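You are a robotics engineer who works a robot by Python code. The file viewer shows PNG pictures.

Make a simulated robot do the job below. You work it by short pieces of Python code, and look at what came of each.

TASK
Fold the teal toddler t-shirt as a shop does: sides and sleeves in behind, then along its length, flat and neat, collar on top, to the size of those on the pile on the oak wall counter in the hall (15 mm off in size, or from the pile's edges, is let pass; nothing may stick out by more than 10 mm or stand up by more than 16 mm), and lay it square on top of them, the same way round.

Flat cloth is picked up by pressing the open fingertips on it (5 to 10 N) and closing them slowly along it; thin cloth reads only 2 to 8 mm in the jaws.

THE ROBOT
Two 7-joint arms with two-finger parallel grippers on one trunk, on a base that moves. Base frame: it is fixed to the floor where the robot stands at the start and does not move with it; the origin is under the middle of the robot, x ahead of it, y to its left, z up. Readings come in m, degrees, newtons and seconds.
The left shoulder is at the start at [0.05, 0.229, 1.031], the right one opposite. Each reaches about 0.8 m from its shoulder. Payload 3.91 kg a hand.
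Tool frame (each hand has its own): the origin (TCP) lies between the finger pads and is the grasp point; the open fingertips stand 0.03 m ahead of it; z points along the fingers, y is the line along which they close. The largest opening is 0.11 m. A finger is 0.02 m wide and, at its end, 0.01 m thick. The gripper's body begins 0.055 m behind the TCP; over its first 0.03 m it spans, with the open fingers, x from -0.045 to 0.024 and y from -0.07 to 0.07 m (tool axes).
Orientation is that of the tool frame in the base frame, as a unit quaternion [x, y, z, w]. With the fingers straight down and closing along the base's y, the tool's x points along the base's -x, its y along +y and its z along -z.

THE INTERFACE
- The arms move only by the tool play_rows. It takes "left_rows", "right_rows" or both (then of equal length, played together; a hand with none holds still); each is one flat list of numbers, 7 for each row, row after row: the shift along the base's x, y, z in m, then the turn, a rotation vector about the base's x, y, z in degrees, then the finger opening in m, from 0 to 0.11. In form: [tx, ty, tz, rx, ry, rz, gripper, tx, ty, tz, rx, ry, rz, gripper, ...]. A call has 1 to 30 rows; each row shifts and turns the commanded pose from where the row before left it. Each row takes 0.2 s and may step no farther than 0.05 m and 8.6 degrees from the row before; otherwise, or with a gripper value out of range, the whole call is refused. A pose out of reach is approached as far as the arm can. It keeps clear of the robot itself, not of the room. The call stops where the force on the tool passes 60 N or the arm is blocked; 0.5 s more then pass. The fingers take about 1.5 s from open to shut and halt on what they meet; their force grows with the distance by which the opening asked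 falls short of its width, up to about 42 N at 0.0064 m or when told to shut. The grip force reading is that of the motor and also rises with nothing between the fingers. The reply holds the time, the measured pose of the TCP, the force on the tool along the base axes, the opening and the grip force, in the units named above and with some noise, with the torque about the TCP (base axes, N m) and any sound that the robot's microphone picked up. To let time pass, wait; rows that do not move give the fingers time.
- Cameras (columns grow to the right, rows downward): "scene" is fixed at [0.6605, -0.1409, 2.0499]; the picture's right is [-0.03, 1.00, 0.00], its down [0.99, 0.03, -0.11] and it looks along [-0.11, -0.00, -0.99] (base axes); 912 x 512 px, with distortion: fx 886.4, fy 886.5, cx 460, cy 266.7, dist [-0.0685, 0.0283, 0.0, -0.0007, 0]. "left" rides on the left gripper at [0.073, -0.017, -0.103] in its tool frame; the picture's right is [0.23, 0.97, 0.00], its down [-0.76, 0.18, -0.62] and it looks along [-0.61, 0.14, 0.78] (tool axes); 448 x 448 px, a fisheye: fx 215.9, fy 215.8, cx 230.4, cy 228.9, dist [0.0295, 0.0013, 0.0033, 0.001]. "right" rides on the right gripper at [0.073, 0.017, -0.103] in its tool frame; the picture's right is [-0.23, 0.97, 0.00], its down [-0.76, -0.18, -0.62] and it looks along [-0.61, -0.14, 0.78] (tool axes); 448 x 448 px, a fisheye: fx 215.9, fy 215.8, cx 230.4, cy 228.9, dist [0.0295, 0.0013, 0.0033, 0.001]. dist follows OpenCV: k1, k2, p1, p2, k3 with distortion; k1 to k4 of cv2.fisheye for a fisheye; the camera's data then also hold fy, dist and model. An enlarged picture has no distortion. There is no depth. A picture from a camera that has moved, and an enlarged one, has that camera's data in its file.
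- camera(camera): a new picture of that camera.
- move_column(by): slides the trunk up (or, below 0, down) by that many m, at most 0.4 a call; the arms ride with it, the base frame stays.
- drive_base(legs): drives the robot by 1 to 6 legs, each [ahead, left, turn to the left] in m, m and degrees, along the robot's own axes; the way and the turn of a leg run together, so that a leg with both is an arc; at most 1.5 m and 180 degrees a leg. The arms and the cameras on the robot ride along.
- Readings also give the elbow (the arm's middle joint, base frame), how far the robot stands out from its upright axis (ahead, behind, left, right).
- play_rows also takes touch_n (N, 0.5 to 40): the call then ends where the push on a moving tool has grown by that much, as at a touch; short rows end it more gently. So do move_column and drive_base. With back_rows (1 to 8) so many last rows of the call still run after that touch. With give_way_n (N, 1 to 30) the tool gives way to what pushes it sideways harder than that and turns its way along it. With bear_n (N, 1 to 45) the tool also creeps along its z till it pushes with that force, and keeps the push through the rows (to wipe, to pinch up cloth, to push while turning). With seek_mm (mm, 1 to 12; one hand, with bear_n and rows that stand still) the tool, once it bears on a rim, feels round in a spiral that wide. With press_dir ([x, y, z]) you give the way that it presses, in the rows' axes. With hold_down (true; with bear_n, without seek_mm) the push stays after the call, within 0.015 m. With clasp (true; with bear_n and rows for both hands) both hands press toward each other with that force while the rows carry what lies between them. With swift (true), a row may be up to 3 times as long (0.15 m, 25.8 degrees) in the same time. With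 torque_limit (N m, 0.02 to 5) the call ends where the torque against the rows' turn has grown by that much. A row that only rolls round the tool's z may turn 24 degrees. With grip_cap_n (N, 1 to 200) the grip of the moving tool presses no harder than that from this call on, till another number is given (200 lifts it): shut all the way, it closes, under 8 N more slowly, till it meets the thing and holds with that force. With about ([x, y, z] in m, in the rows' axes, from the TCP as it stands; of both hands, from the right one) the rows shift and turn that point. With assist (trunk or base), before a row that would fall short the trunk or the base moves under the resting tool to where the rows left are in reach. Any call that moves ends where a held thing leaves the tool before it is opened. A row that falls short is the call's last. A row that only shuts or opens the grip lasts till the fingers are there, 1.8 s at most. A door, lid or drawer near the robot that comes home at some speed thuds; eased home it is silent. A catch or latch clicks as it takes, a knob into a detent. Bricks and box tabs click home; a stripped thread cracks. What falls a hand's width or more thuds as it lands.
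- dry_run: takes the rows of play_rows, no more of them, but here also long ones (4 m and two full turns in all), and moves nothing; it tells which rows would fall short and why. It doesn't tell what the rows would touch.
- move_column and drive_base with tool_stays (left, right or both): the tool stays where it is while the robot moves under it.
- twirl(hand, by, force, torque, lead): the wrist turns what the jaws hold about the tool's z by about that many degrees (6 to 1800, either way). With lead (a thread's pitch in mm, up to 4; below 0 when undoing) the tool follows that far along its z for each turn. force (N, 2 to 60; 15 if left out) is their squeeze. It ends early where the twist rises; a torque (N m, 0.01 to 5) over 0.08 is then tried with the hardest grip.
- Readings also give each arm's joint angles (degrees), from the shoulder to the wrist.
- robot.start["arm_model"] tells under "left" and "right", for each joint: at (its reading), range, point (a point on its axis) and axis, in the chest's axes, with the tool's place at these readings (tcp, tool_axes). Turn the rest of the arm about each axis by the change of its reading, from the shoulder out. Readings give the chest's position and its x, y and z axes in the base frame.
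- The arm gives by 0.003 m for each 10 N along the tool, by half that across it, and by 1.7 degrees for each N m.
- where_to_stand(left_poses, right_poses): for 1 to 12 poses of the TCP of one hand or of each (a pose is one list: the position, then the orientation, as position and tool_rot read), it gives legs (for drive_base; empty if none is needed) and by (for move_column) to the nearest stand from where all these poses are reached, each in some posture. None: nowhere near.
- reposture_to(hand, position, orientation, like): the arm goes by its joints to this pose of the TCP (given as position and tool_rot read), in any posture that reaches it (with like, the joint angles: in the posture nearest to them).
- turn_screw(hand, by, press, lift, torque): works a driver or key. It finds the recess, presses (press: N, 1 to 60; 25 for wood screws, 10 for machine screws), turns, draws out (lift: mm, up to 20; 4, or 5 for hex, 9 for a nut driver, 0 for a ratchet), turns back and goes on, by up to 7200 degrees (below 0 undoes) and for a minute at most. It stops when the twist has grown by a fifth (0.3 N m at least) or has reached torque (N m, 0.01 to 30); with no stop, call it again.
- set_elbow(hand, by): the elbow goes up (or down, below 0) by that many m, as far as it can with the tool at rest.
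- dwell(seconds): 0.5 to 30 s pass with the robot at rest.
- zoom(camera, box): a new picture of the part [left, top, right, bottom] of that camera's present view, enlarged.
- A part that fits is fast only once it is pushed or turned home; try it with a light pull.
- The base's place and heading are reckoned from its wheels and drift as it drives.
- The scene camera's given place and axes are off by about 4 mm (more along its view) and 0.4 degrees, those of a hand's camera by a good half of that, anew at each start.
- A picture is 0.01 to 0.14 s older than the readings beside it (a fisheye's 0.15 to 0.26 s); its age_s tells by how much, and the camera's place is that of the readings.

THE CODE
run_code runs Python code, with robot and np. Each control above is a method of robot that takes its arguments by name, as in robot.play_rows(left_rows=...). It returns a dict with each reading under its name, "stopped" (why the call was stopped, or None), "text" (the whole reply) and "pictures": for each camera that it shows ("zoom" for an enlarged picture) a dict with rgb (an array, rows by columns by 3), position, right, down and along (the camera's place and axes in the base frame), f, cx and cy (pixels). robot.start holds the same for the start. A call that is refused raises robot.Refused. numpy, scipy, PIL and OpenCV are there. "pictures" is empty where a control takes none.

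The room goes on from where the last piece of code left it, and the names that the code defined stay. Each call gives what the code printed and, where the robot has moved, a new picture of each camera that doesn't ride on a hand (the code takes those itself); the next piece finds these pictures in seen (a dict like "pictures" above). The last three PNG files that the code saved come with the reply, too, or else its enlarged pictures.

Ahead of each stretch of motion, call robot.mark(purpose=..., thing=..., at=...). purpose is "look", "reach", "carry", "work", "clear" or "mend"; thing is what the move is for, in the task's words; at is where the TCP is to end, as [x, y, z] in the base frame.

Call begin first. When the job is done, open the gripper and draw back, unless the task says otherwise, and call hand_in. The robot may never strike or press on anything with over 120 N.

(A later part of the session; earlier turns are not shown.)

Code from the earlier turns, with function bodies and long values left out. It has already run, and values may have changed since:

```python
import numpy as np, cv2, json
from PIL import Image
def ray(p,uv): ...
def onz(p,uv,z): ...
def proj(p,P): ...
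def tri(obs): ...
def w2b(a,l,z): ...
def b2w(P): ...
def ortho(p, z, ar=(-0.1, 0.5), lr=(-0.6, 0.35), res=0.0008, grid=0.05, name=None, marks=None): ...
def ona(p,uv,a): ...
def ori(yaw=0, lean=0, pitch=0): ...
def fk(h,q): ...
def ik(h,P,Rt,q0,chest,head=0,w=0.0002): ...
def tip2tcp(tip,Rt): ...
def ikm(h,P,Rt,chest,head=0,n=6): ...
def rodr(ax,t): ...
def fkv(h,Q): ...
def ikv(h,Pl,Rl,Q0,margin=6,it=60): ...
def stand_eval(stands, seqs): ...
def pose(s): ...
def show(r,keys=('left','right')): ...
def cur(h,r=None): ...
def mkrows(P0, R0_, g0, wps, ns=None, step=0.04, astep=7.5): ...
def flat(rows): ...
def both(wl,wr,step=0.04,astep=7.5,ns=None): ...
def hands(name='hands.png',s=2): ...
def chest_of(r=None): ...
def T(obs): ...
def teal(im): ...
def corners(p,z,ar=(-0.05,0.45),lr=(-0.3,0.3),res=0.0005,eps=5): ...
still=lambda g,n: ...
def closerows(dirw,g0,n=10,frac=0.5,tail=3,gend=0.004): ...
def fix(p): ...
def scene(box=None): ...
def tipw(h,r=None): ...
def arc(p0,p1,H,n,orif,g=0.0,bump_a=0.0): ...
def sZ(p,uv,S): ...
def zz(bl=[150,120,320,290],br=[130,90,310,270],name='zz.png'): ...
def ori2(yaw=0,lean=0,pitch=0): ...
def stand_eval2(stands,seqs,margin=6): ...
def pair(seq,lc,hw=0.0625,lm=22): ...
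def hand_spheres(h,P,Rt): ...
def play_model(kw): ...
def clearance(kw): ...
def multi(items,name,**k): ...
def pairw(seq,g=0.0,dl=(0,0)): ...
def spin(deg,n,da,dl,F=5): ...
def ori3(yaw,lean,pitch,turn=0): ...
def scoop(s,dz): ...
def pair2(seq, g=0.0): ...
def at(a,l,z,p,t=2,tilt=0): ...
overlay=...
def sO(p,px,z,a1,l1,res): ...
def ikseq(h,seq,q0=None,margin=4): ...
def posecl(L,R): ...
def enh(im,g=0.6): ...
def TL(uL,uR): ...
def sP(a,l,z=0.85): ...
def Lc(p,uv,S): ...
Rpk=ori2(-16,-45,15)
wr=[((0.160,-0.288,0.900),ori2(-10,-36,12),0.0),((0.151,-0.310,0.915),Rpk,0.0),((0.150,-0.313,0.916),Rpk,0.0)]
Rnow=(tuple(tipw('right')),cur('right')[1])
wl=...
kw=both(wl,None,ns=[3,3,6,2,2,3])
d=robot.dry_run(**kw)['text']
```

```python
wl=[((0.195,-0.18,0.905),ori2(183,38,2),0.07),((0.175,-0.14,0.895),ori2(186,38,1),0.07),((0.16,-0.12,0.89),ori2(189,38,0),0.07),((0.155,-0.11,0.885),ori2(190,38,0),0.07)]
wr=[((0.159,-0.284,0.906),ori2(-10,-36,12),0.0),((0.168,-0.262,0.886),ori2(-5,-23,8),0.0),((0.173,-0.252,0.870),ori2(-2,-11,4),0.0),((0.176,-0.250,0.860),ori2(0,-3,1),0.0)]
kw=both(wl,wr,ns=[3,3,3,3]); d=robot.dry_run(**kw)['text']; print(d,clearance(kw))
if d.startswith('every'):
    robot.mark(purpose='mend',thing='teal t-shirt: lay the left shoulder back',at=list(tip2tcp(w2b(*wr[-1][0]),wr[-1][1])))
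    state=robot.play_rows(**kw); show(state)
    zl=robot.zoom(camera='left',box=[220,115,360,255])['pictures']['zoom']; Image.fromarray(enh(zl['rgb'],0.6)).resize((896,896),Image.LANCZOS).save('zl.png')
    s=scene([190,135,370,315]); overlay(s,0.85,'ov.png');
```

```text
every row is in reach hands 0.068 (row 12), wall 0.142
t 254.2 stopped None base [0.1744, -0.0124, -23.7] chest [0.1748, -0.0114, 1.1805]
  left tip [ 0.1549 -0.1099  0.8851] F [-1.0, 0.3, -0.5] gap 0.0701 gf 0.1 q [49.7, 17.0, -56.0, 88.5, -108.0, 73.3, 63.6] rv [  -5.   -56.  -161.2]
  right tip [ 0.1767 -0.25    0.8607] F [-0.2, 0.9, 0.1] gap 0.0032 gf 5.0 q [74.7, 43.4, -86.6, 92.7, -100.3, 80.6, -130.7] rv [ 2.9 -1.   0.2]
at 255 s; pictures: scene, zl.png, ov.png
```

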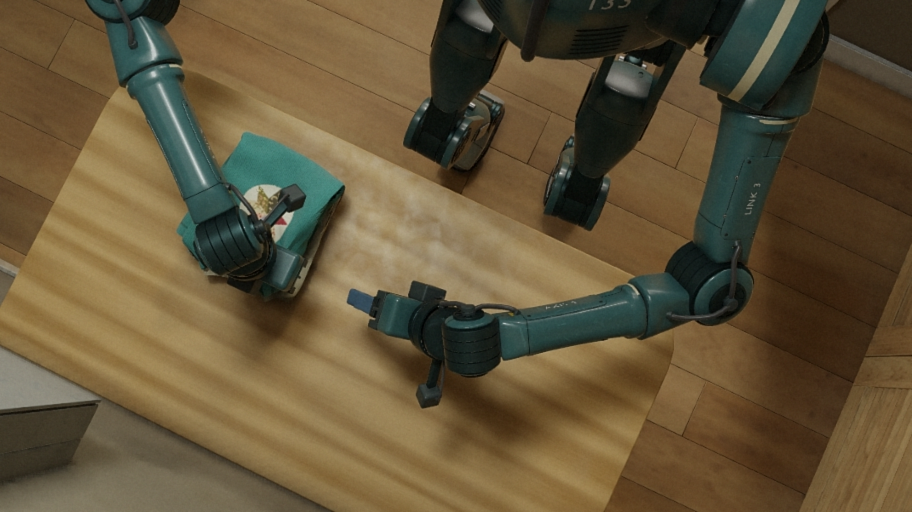

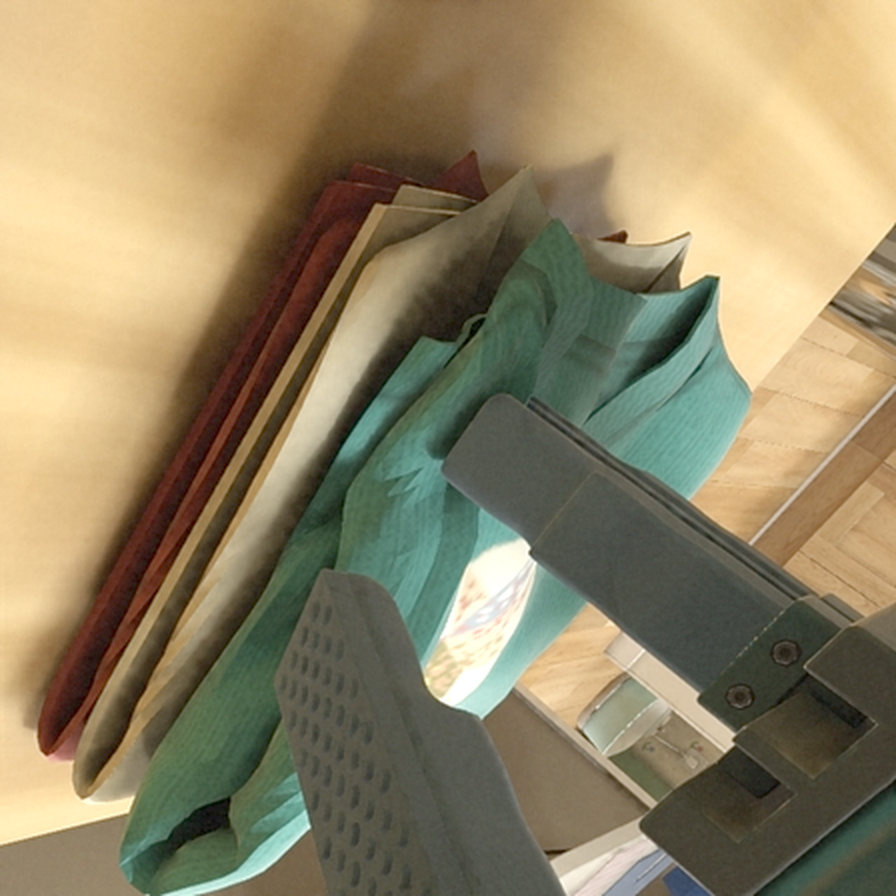

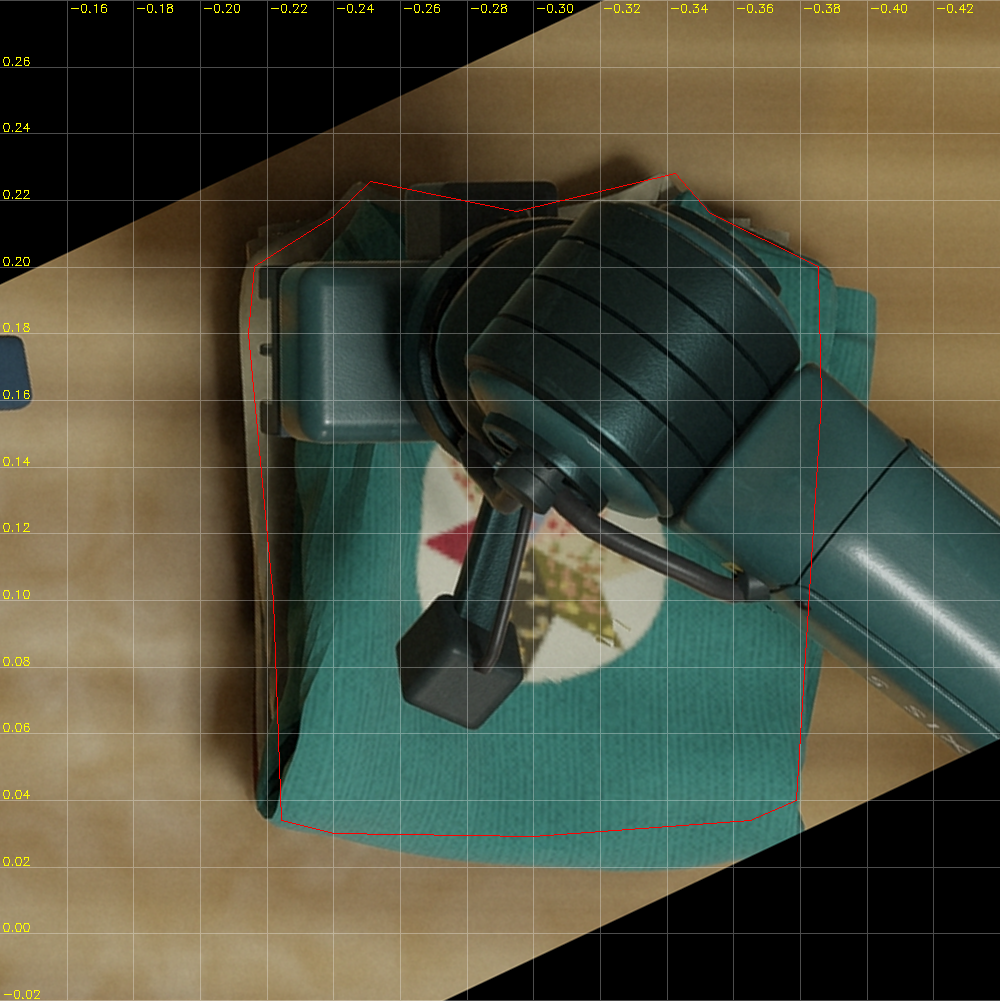

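```python
R_=ori2(0,0,1)
wr=[((0.176,-0.250,0.8555),R_,0.0),((0.176,-0.2465,0.8555),R_,0.010),((0.176,-0.2435,0.8555),R_,0.016),((0.176,-0.2405,0.8555),R_,0.022),((0.176,-0.2385,0.8555),R_,0.027),((0.176,-0.2385,0.878),ori2(0,-3,2),0.027),((0.165,-0.33,0.915),ori2(0,-22,6),0.04)]
kw=both(None,wr,ns=[2,1,1,1,1,2,4]); d=robot.dry_run(**kw)['text']; print(d)
if d.startswith('every'):
    robot.mark(purpose='clear',thing='teal t-shirt: left shoulder',at=list(tip2tcp(w2b(*wr[-1][0]),wr[-1][1])))
    state=robot.play_rows(**kw); show(state)
    l37z=robot.zoom(camera='left',box=[220,115,360,255])['pictures']['zoom']; Image.fromarray(enh(l37z['rgb'],0.6)).resize((896,896),Image.LANCZOS).save('zl.png')
    s=scene([170,115,370,315]); overlay(s,0.855,'ov.png'); l,r=hands()
```

```text
every row is in reach
t 257.9 stopped None base [0.1744, -0.0124, -23.7] chest [0.175, -0.0114, 1.1805]
  left tip [ 0.1553 -0.1097  0.8845] F [-1.1, 0.2, -0.4] gap 0.0701 gf 0.1 q [49.7, 17.0, -56.0, 88.4, -107.9, 73.3, 63.5] rv [  -5.   -56.  -161.2]
  right tip [ 0.1649 -0.3296  0.9151] F [0.6, 1.2, 0.0] gap 0.0403 gf 0.1 q [70.4, 64.9, -75.9, 96.5, -81.7, 71.3, -153.7] rv [22.2 -5.9  1.4]
at 258 s; pictures: scene, zl.png, ov.png, hands.png
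```

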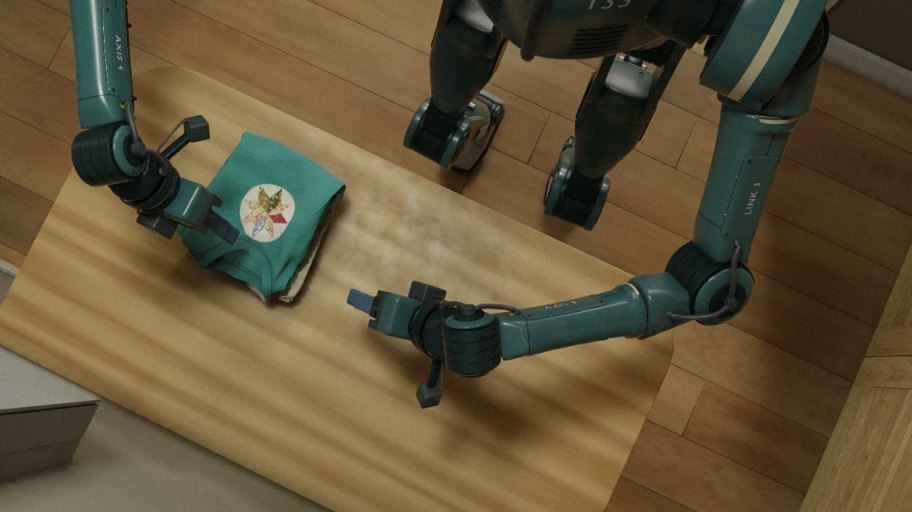

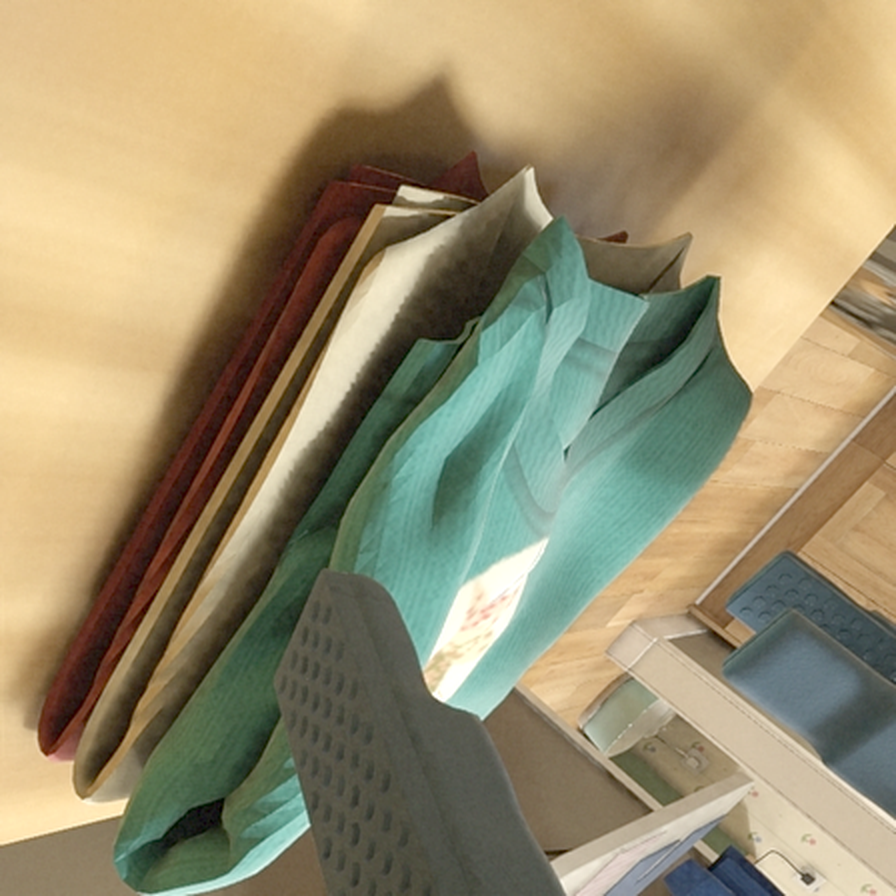

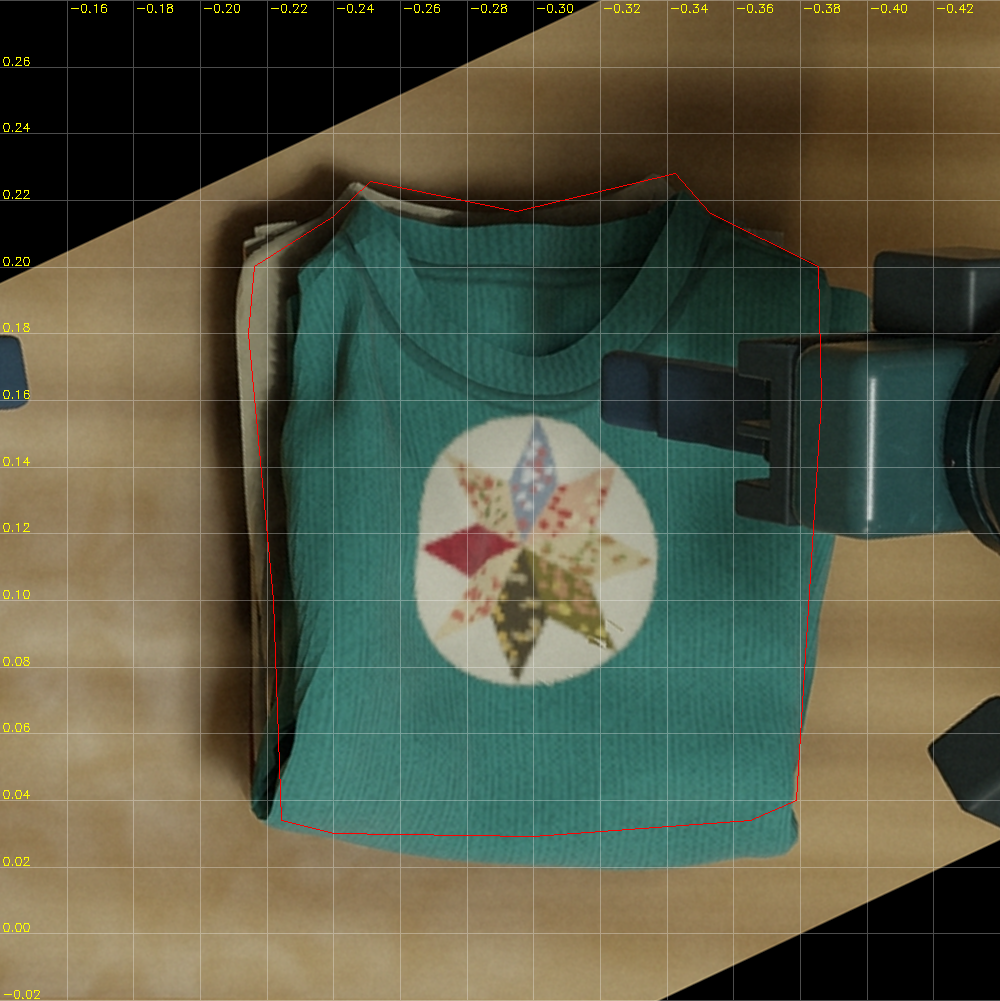

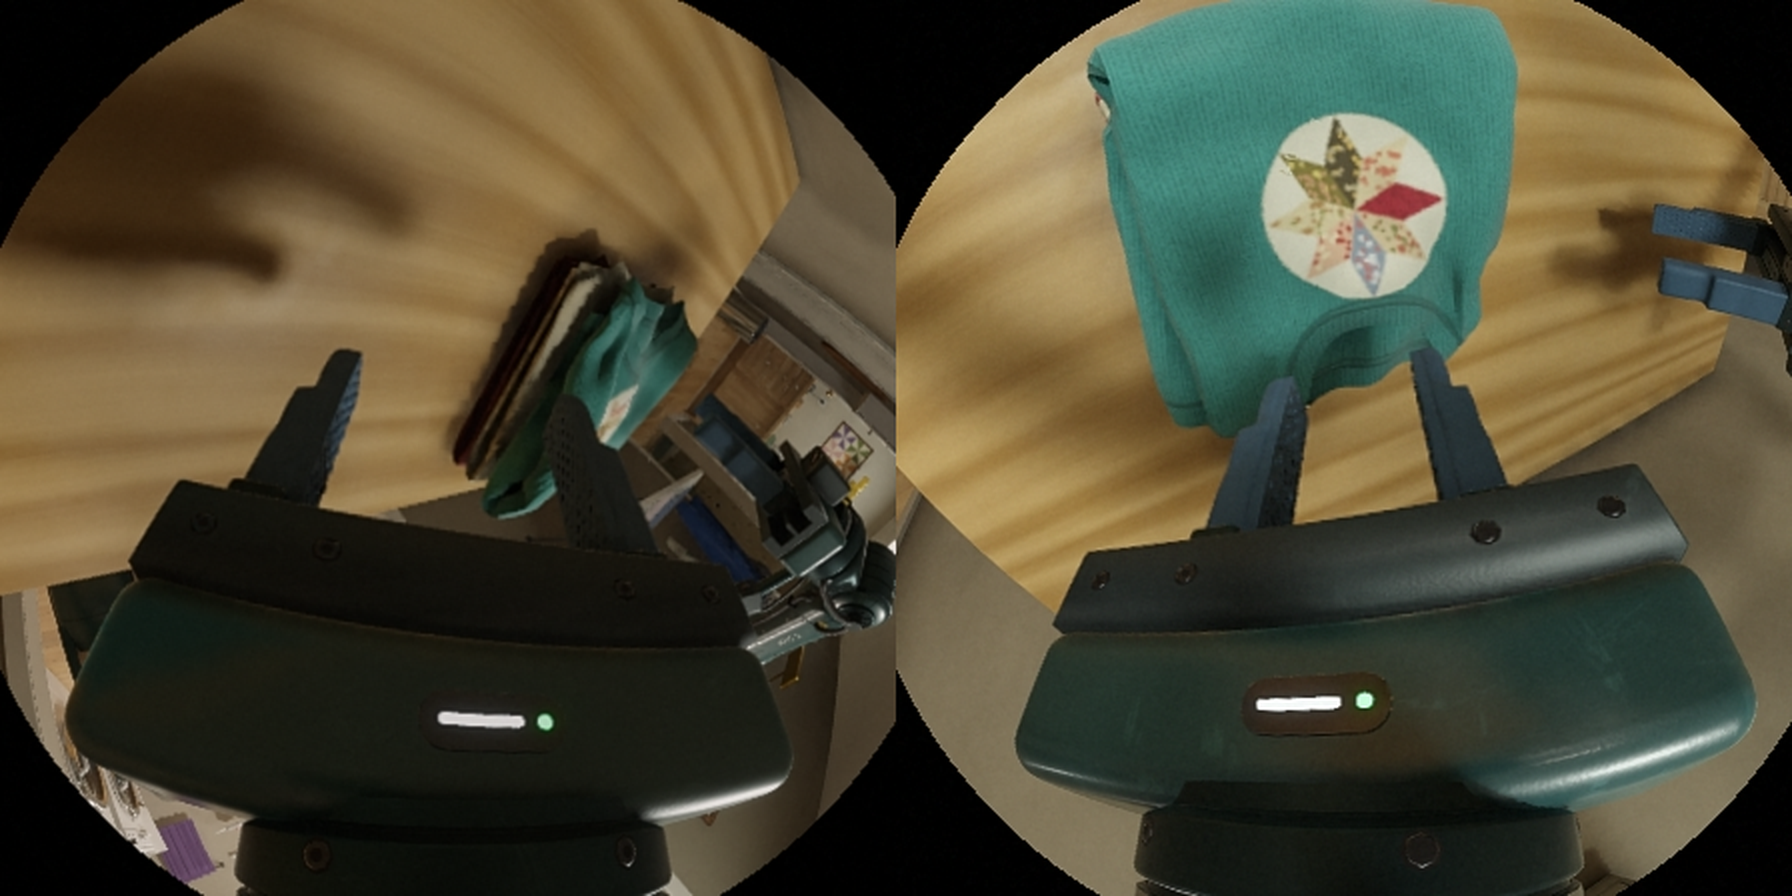

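```python
def hmap(pa,pb,z0=0.862,ar=(0.0,0.24),lr=(-0.42,-0.19),res=0.0004,name='hm.png',vmin=0.84,vmax=0.89,off=None):
    A=ortho(pa,z0,ar,lr,res,0); B=ortho(pb,z0,ar,lr,res,0)
    def pre(x):
        g=cv2.cvtColor(x,cv2.COLOR_RGB2GRAY).astype(np.float32); g=np.log(g+8)
        g=cv2.GaussianBlur(g,(0,0),1.0)-cv2.GaussianBlur(g,(0,0),7); sd=np.sqrt(cv2.GaussianBlur(g*g,(0,0),7))+0.004
        return np.uint8(np.clip(128+50*g/sd,0,255))
    dis=cv2.DISOpticalFlow_create(cv2.DISOPTICAL_FLOW_PRESET_MEDIUM); dis.setFinestScale(0); dis.setPatchSize(20); dis.setPatchStride(4)
    fl=dis.calc(pre(A),pre(B),None)
    a=ar[1]-np.arange(A.shape[0])*res; l=lr[1]-np.arange(A.shape[1])*res
    Aa,Ll=np.meshgrid(a,l,indexing='ij'); pA=np.dstack([Aa,Ll]); d=np.dstack([-fl[...,1],-fl[...,0]])*res
    if off is not None: d=d-np.array(off)
    pB=pA+d; ca=b2w(pa['position']); cb=b2w(pb['position'])
    va=(ca[:2]-pA)/(ca[2]-z0); vb=(cb[:2]-pB)/(cb[2]-z0); w=va-vb
    dz=(d*w).sum(2)/(w*w).sum(2); r=d-dz[...,None]*w
    Z=z0+dz; P=pA+va*dz[...,None]
    col=cv2.applyColorMap(np.uint8(np.clip((Z-vmin)/(vmax-vmin),0,1)*255),cv2.COLORMAP_TURBO)[...,::-1]
    Image.fromarray(np.hstack([A,B,cv2.addWeighted(A,0.35,np.ascontiguousarray(col),0.65,0)])).save(name)
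    return dict(Z=Z,P=P,r=r,a=a,l=l)
def htab(H,aa,ll):
    print('   l:  '+' '.join('%6.3f'%x for x in ll))
    for a_ in aa:
        i=np.argmin(abs(H['a']-a_)); print('a %.3f '%a_+' '.join('%6.3f'%np.median(H['Z'][i-4:i+5,j-4:j+5]) for j in [np.argmin(abs(H['l']-x)) for x in ll]))
r38=robot.zoom(camera='right',box=[85,0,325,240])['pictures']['zoom']; s38=s
H=hmap(s38,r38); htab(H,np.arange(0.19,0.02,-0.02),np.arange(-0.23,-0.39,-0.015))
i=np.argmin(abs(H['a']-0.11)); j=np.argmin(abs(H['l']+0.30)); print(np.median(H['r'][i-60:i+60,j-60:j+60].reshape(-1,2),0), b2w(r38['position']))
```

```text
l:  -0.230 -0.245 -0.260 -0.275 -0.290 -0.305 -0.320 -0.335 -0.350 -0.365 -0.380
a 0.190  0.869  0.865  0.861  0.860  0.859  0.858  0.859  0.859  0.859  0.858  0.857
a 0.170  0.867  0.866  0.862  0.864  0.863  0.860  0.864  0.863  0.866  0.861  0.870
a 0.150  0.865  0.866  0.870  0.869  0.870  0.868  0.869  0.867  0.869  0.870  0.871
a 0.130  0.867  0.871  0.873  0.871  0.865  0.865  0.864  0.860  0.860  0.871  0.873
a 0.110  0.862  0.864  0.876  0.870  0.858  0.860  0.864  0.863  0.865  0.866  0.865
a 0.090  0.864  0.863  0.871  0.864  0.856  0.857  0.863  0.865  0.867  0.867  0.862
a 0.070  0.864  0.864  0.865  0.861  0.857  0.859  0.862  0.865  0.866  0.867  0.849
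a 0.050  0.860  0.861  0.861  0.861  0.858  0.860  0.865  0.869  0.871  0.873  0.854
a 0.030  0.861  0.862  0.862  0.860  0.858  0.860  0.860  0.860  0.862  0.865  0.847
[ 0.0005 -0.0002] [ 0.0793 -0.3637  1.0369]
at 258 s; pictures: hm.png
```

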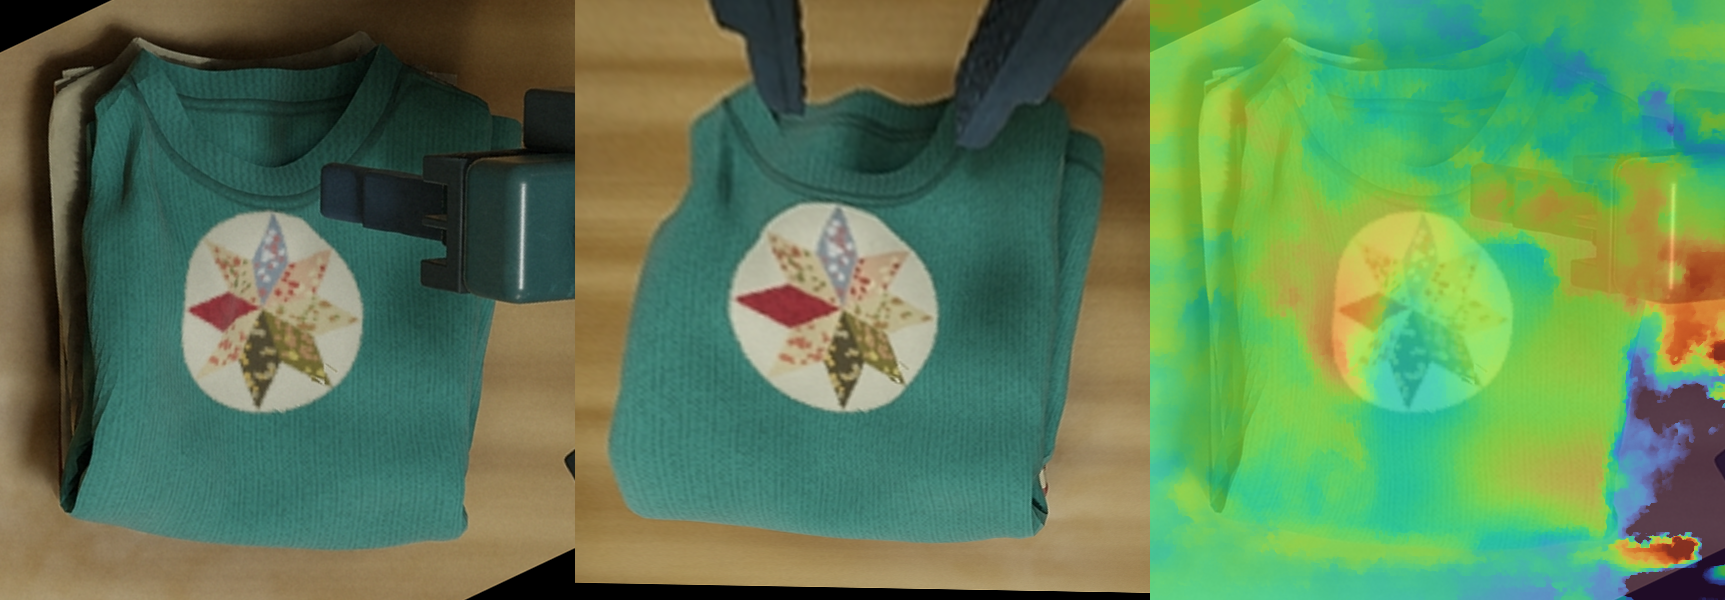

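```python
RP=ori2(-90,0,4)
wr=[((0.115,-0.285,0.905),ori2(-55,-9,5),0.032),((0.092,-0.257,0.889),RP,0.032)]
kw=both(None,wr,astep=8.2); d=robot.dry_run(**kw)['text']; print(d,len(kw['right_rows'])//7)
Lnow=(tuple(tipw('left')),cur('left')[1]); print(posecl(Lnow,((0.088,-0.247,0.85),RP)))
robot.mark(purpose='work',thing='teal t-shirt: pat the left side flat',at=list(tip2tcp(w2b(0.088,-0.247,0.852),RP)))
if d.startswith('every'):
    state=robot.play_rows(**kw); show(state)
    kw=both(None,[((0.089,-0.248,0.860),RP,0.032),((0.089,-0.248,0.846),RP,0.032)],ns=[6,4])
    state=robot.play_rows(**kw,touch_n=3); show(state)
    za,zb=zz([220,135,360,275],[150,70,330,250])
```

```text
every row is in reach 12
(0.054, 0.909, 0.92)
t 260.7 stopped None base [0.1744, -0.0124, -23.7] chest [0.1748, -0.0115, 1.1802]
  left tip [ 0.1552 -0.1099  0.8846] F [-1.0, 0.3, -0.7] gap 0.0701 gf 0.1 q [49.7, 17.0, -56.0, 88.4, -107.9, 73.3, 63.6] rv [  -5.   -56.  -161.2]
  right tip [ 0.0923 -0.2573  0.8878] F [0.2, 0.8, -0.1] gap 0.0323 gf 0.1 q [73.4, 54.0, -84.5, 117.6, -106.1, 85.6, -26.1] rv [  3.1  -3.2 -90.2]
t 263.3 stopped stopped in row 10 (right hand): the force on the tool changed by as much as was asked; the commanded pose now lies on the row's line, as far along as the tool got base [0.1744, -0.0124, -23.7] chest [0.1747, -0.0114, 1.1802]
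  left tip [ 0.1551 -0.1099  0.8846] F [-1.0, 0.3, -0.8] gap 0.0701 gf 0.0 q [49.7, 17.0, -56.0, 88.4, -107.9, 73.3, 63.6] rv [  -5.   -56.  -161.2]
  right tip [ 0.0889 -0.2481  0.8534] F [0.7, 0.5, 2.0] gap 0.0323 gf 0.2 q [69.5, 52.0, -86.6, 116.1, -110.7, 82.4, -24.8] rv [  3.3  -3.2 -90.1]
at 264 s; pictures: scene, zz.png
```

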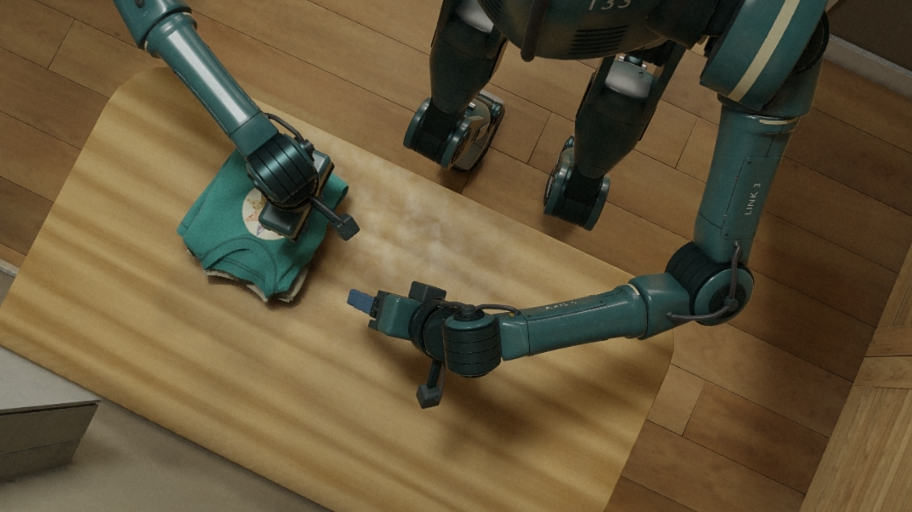

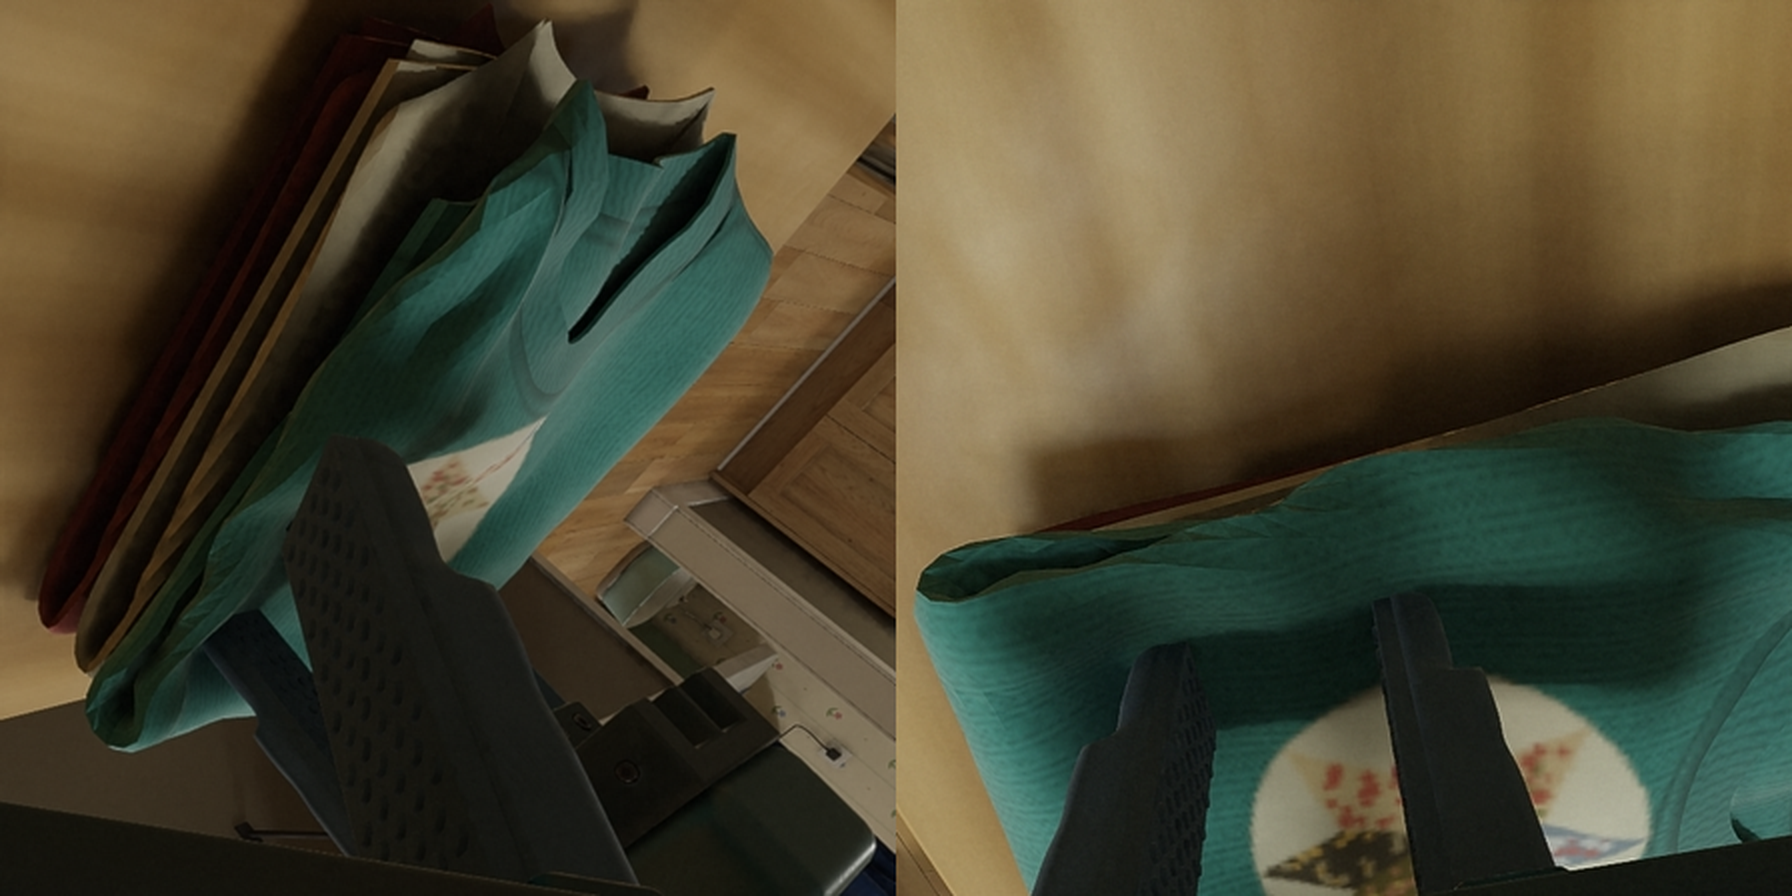

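```python
show(state)
wr=[((0.089,-0.248,0.889),RP,0.032),((0.158,-0.254,0.892),ori2(-90,0,2),0.030)]
kw=both(None,wr,ns=[4,3]); d=robot.dry_run(**kw)['text']; print(d,posecl(Lnow,wr[-1][:2]),posecl(Lnow,((0.16,-0.24,0.85),wr[-1][1])))
if d.startswith('every'):
    state=robot.play_rows(**kw); show(state)
    za,zb=zz([220,135,360,275],[80,70,300,290]); l39z,r39z=za,zb
    s=scene([170,115,370,315]); overlay(s,0.858,'ov.png')
```

```text
t 263.3 stopped stopped in row 10 (right hand): the force on the tool changed by as much as was asked; the commanded pose now lies on the row's line, as far along as the tool got base [0.1744, -0.0124, -23.7] chest [0.1747, -0.0114, 1.1802]
  left tip [ 0.1551 -0.1099  0.8846] F [-1.0, 0.3, -0.8] gap 0.0701 gf 0.0 q [49.7, 17.0, -56.0, 88.4, -107.9, 73.3, 63.6] rv [  -5.   -56.  -161.2]
  right tip [ 0.0889 -0.2481  0.8534] F [0.7, 0.5, 2.0] gap 0.0323 gf 0.2 q [69.5, 52.0, -86.6, 116.1, -110.7, 82.4, -24.8] rv [  3.3  -3.2 -90.1]
every row is in reach (0.045, 0.909, 0.962) (0.023, 0.909, 0.92)
t 266.2 stopped None base [0.1744, -0.0124, -23.7] chest [0.1746, -0.0115, 1.1802]
  left tip [ 0.1551 -0.1099  0.8847] F [-1.2, 0.3, -0.8] gap 0.0701 gf 0.1 q [49.8, 17.0, -56.0, 88.4, -107.9, 73.3, 63.6] rv [  -4.8  -55.9 -161.3]
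  right tip [ 0.1577 -0.2539  0.8917] F [0.3, 0.8, -0.1] gap 0.0291 gf 0.1 q [74.9, 45.7, -82.4, 100.0, -102.2, 87.4, -36.1] rv [  1.6  -1.2 -90. ]
at 266 s; pictures: scene, zz.png, ov.png
```

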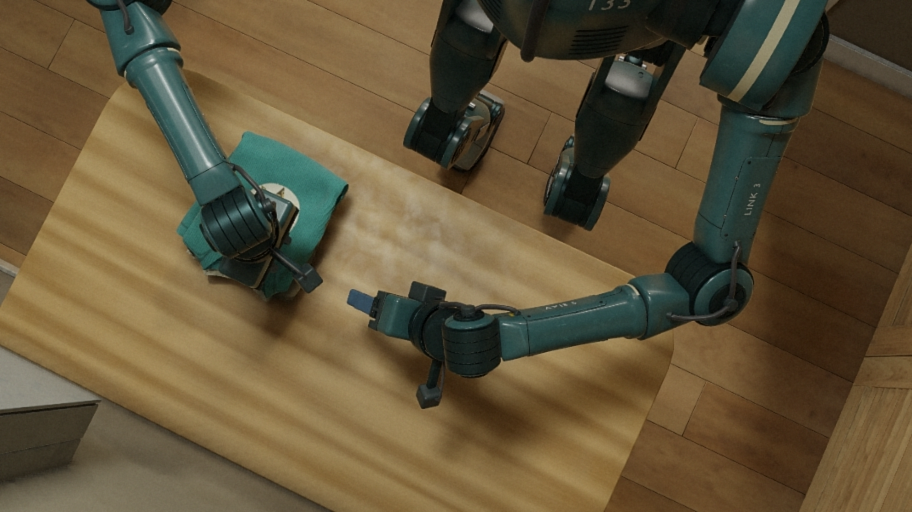

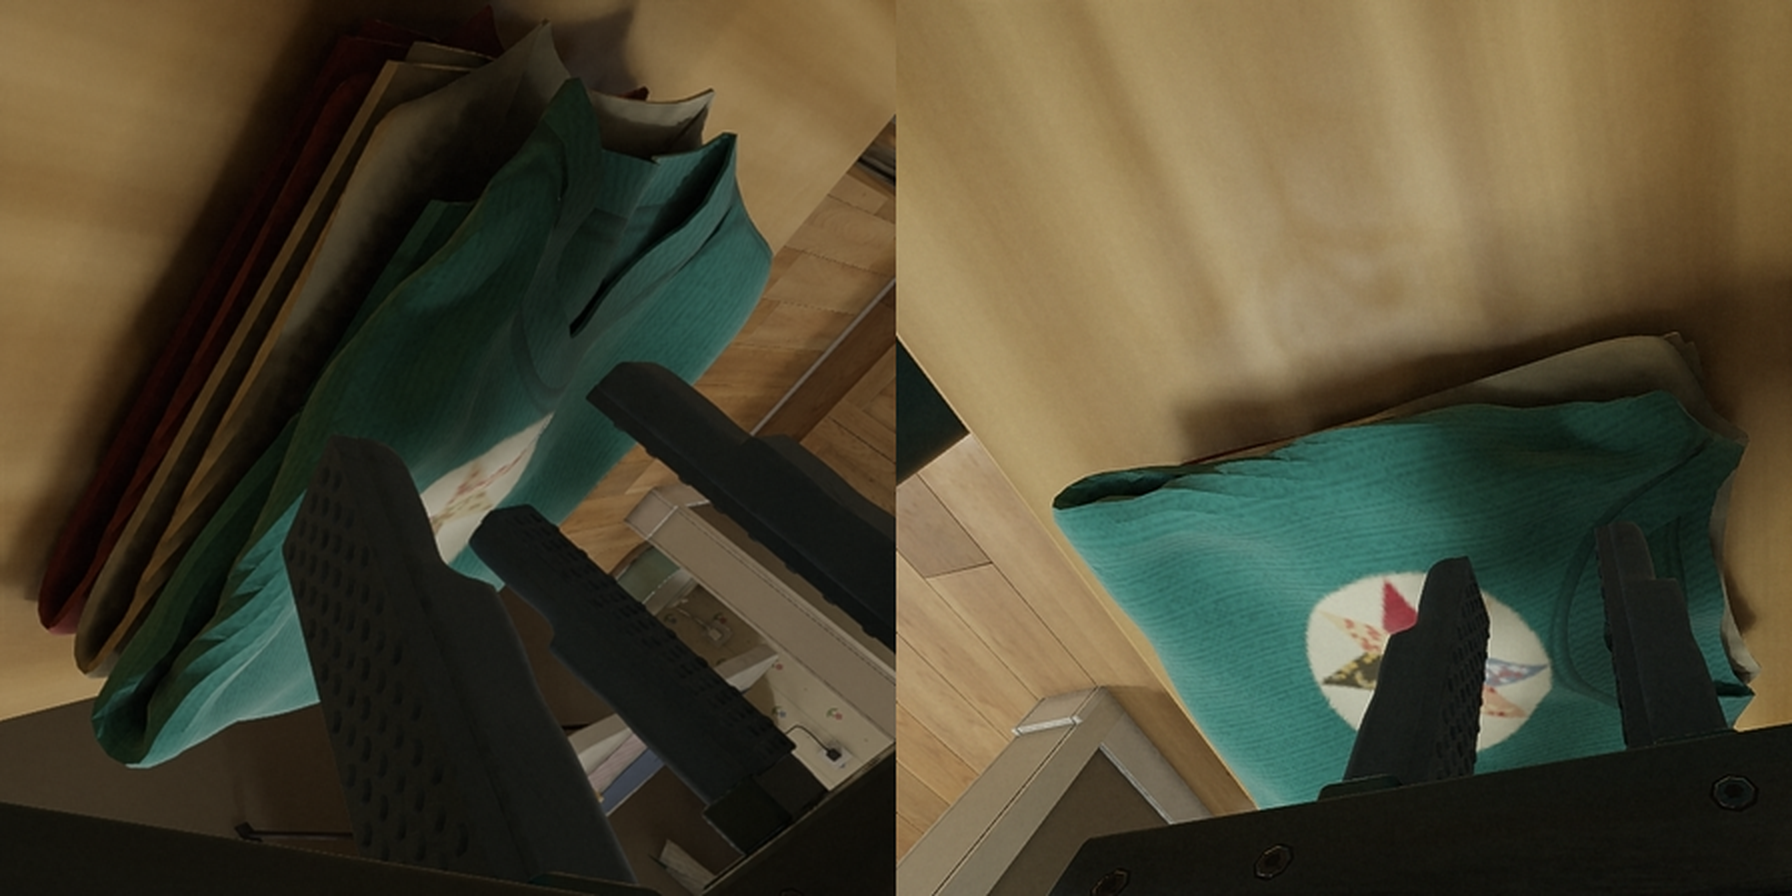

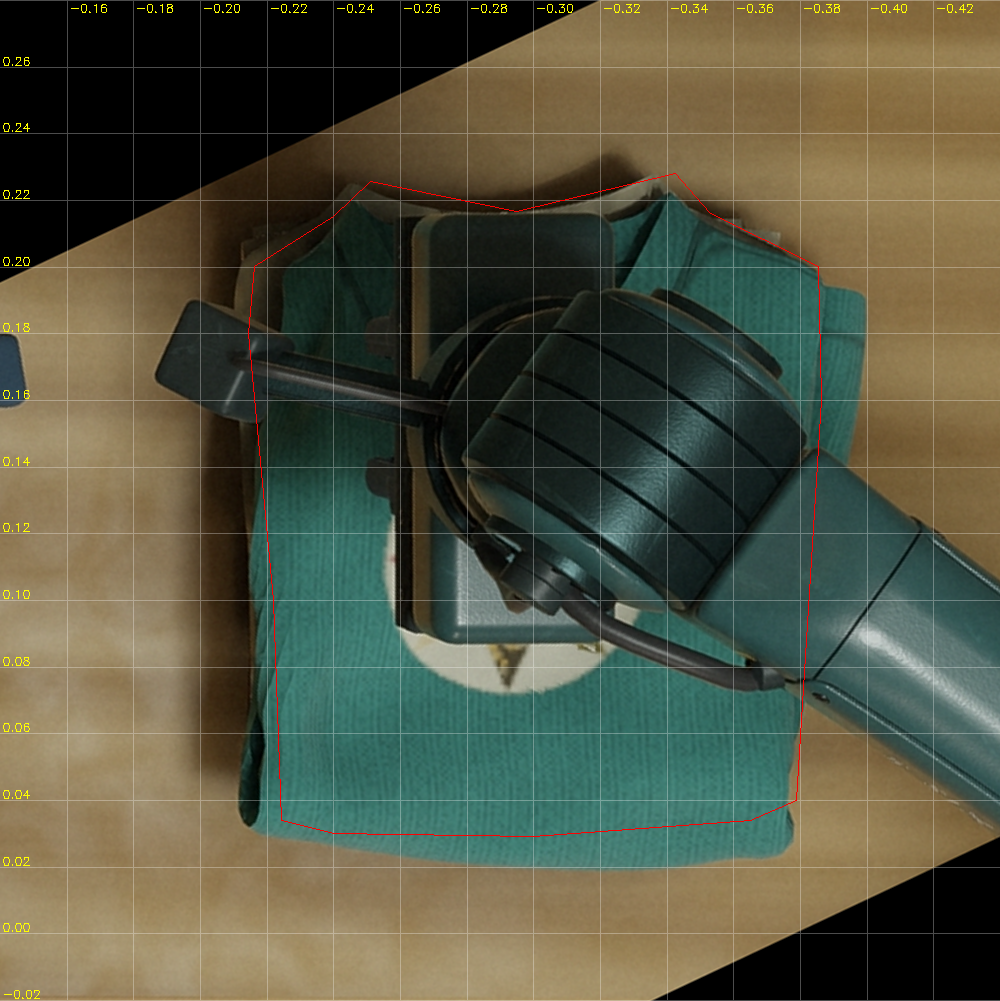

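```python
show(state)
RQ=ori2(-90,-8,3)
wr=[((0.166,-0.36,0.897),ori2(-90,-6,3),0.02),((0.166,-0.428,0.875),RQ,0.02)]
kw=both(None,wr,ns=[4,3]); d=robot.dry_run(**kw)['text']; print(d)
if d.startswith('every'):
    robot.mark(purpose='mend',thing='teal t-shirt: right hem roll that sticks out',at=list(tip2tcp(w2b(0.166,-0.424,0.828),RQ)))
    state=robot.play_rows(**kw); show(state)
    l40,r40=hands()
    s=scene([170,115,370,315]); overlay(s,0.858,'ov.png'); s40=s
    za,zb=zz([220,135,360,275],[130,60,300,230]); l40z,r40z=za,zb
```

```text
t 266.2 stopped None base [0.1744, -0.0124, -23.7] chest [0.1746, -0.0115, 1.1802]
  left tip [ 0.1551 -0.1099  0.8847] F [-1.2, 0.3, -0.8] gap 0.0701 gf 0.1 q [49.8, 17.0, -56.0, 88.4, -107.9, 73.3, 63.6] rv [  -4.8  -55.9 -161.3]
  right tip [ 0.1577 -0.2539  0.8917] F [0.3, 0.8, -0.1] gap 0.0291 gf 0.1 q [74.9, 45.7, -82.4, 100.0, -102.2, 87.4, -36.1] rv [  1.6  -1.2 -90. ]
every row is in reach
t 268.1 stopped None base [0.1744, -0.0124, -23.7] chest [0.1748, -0.0114, 1.1802]
  left tip [ 0.1552 -0.1098  0.8847] F [-1.3, 0.6, -0.4] gap 0.0701 gf 0.1 q [49.7, 17.0, -56.0, 88.4, -107.9, 73.3, 63.6] rv [  -5.   -56.  -161.2]
  right tip [ 0.1662 -0.428   0.8741] F [0.4, 1.0, 0.2] gap 0.0202 gf 0.0 q [68.7, 65.6, -77.2, 88.0, -92.0, 77.4, -69.5] rv [  8.6   3.9 -89.4]
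at 268 s; pictures: scene, hands.png, ov.png, zz.png
```

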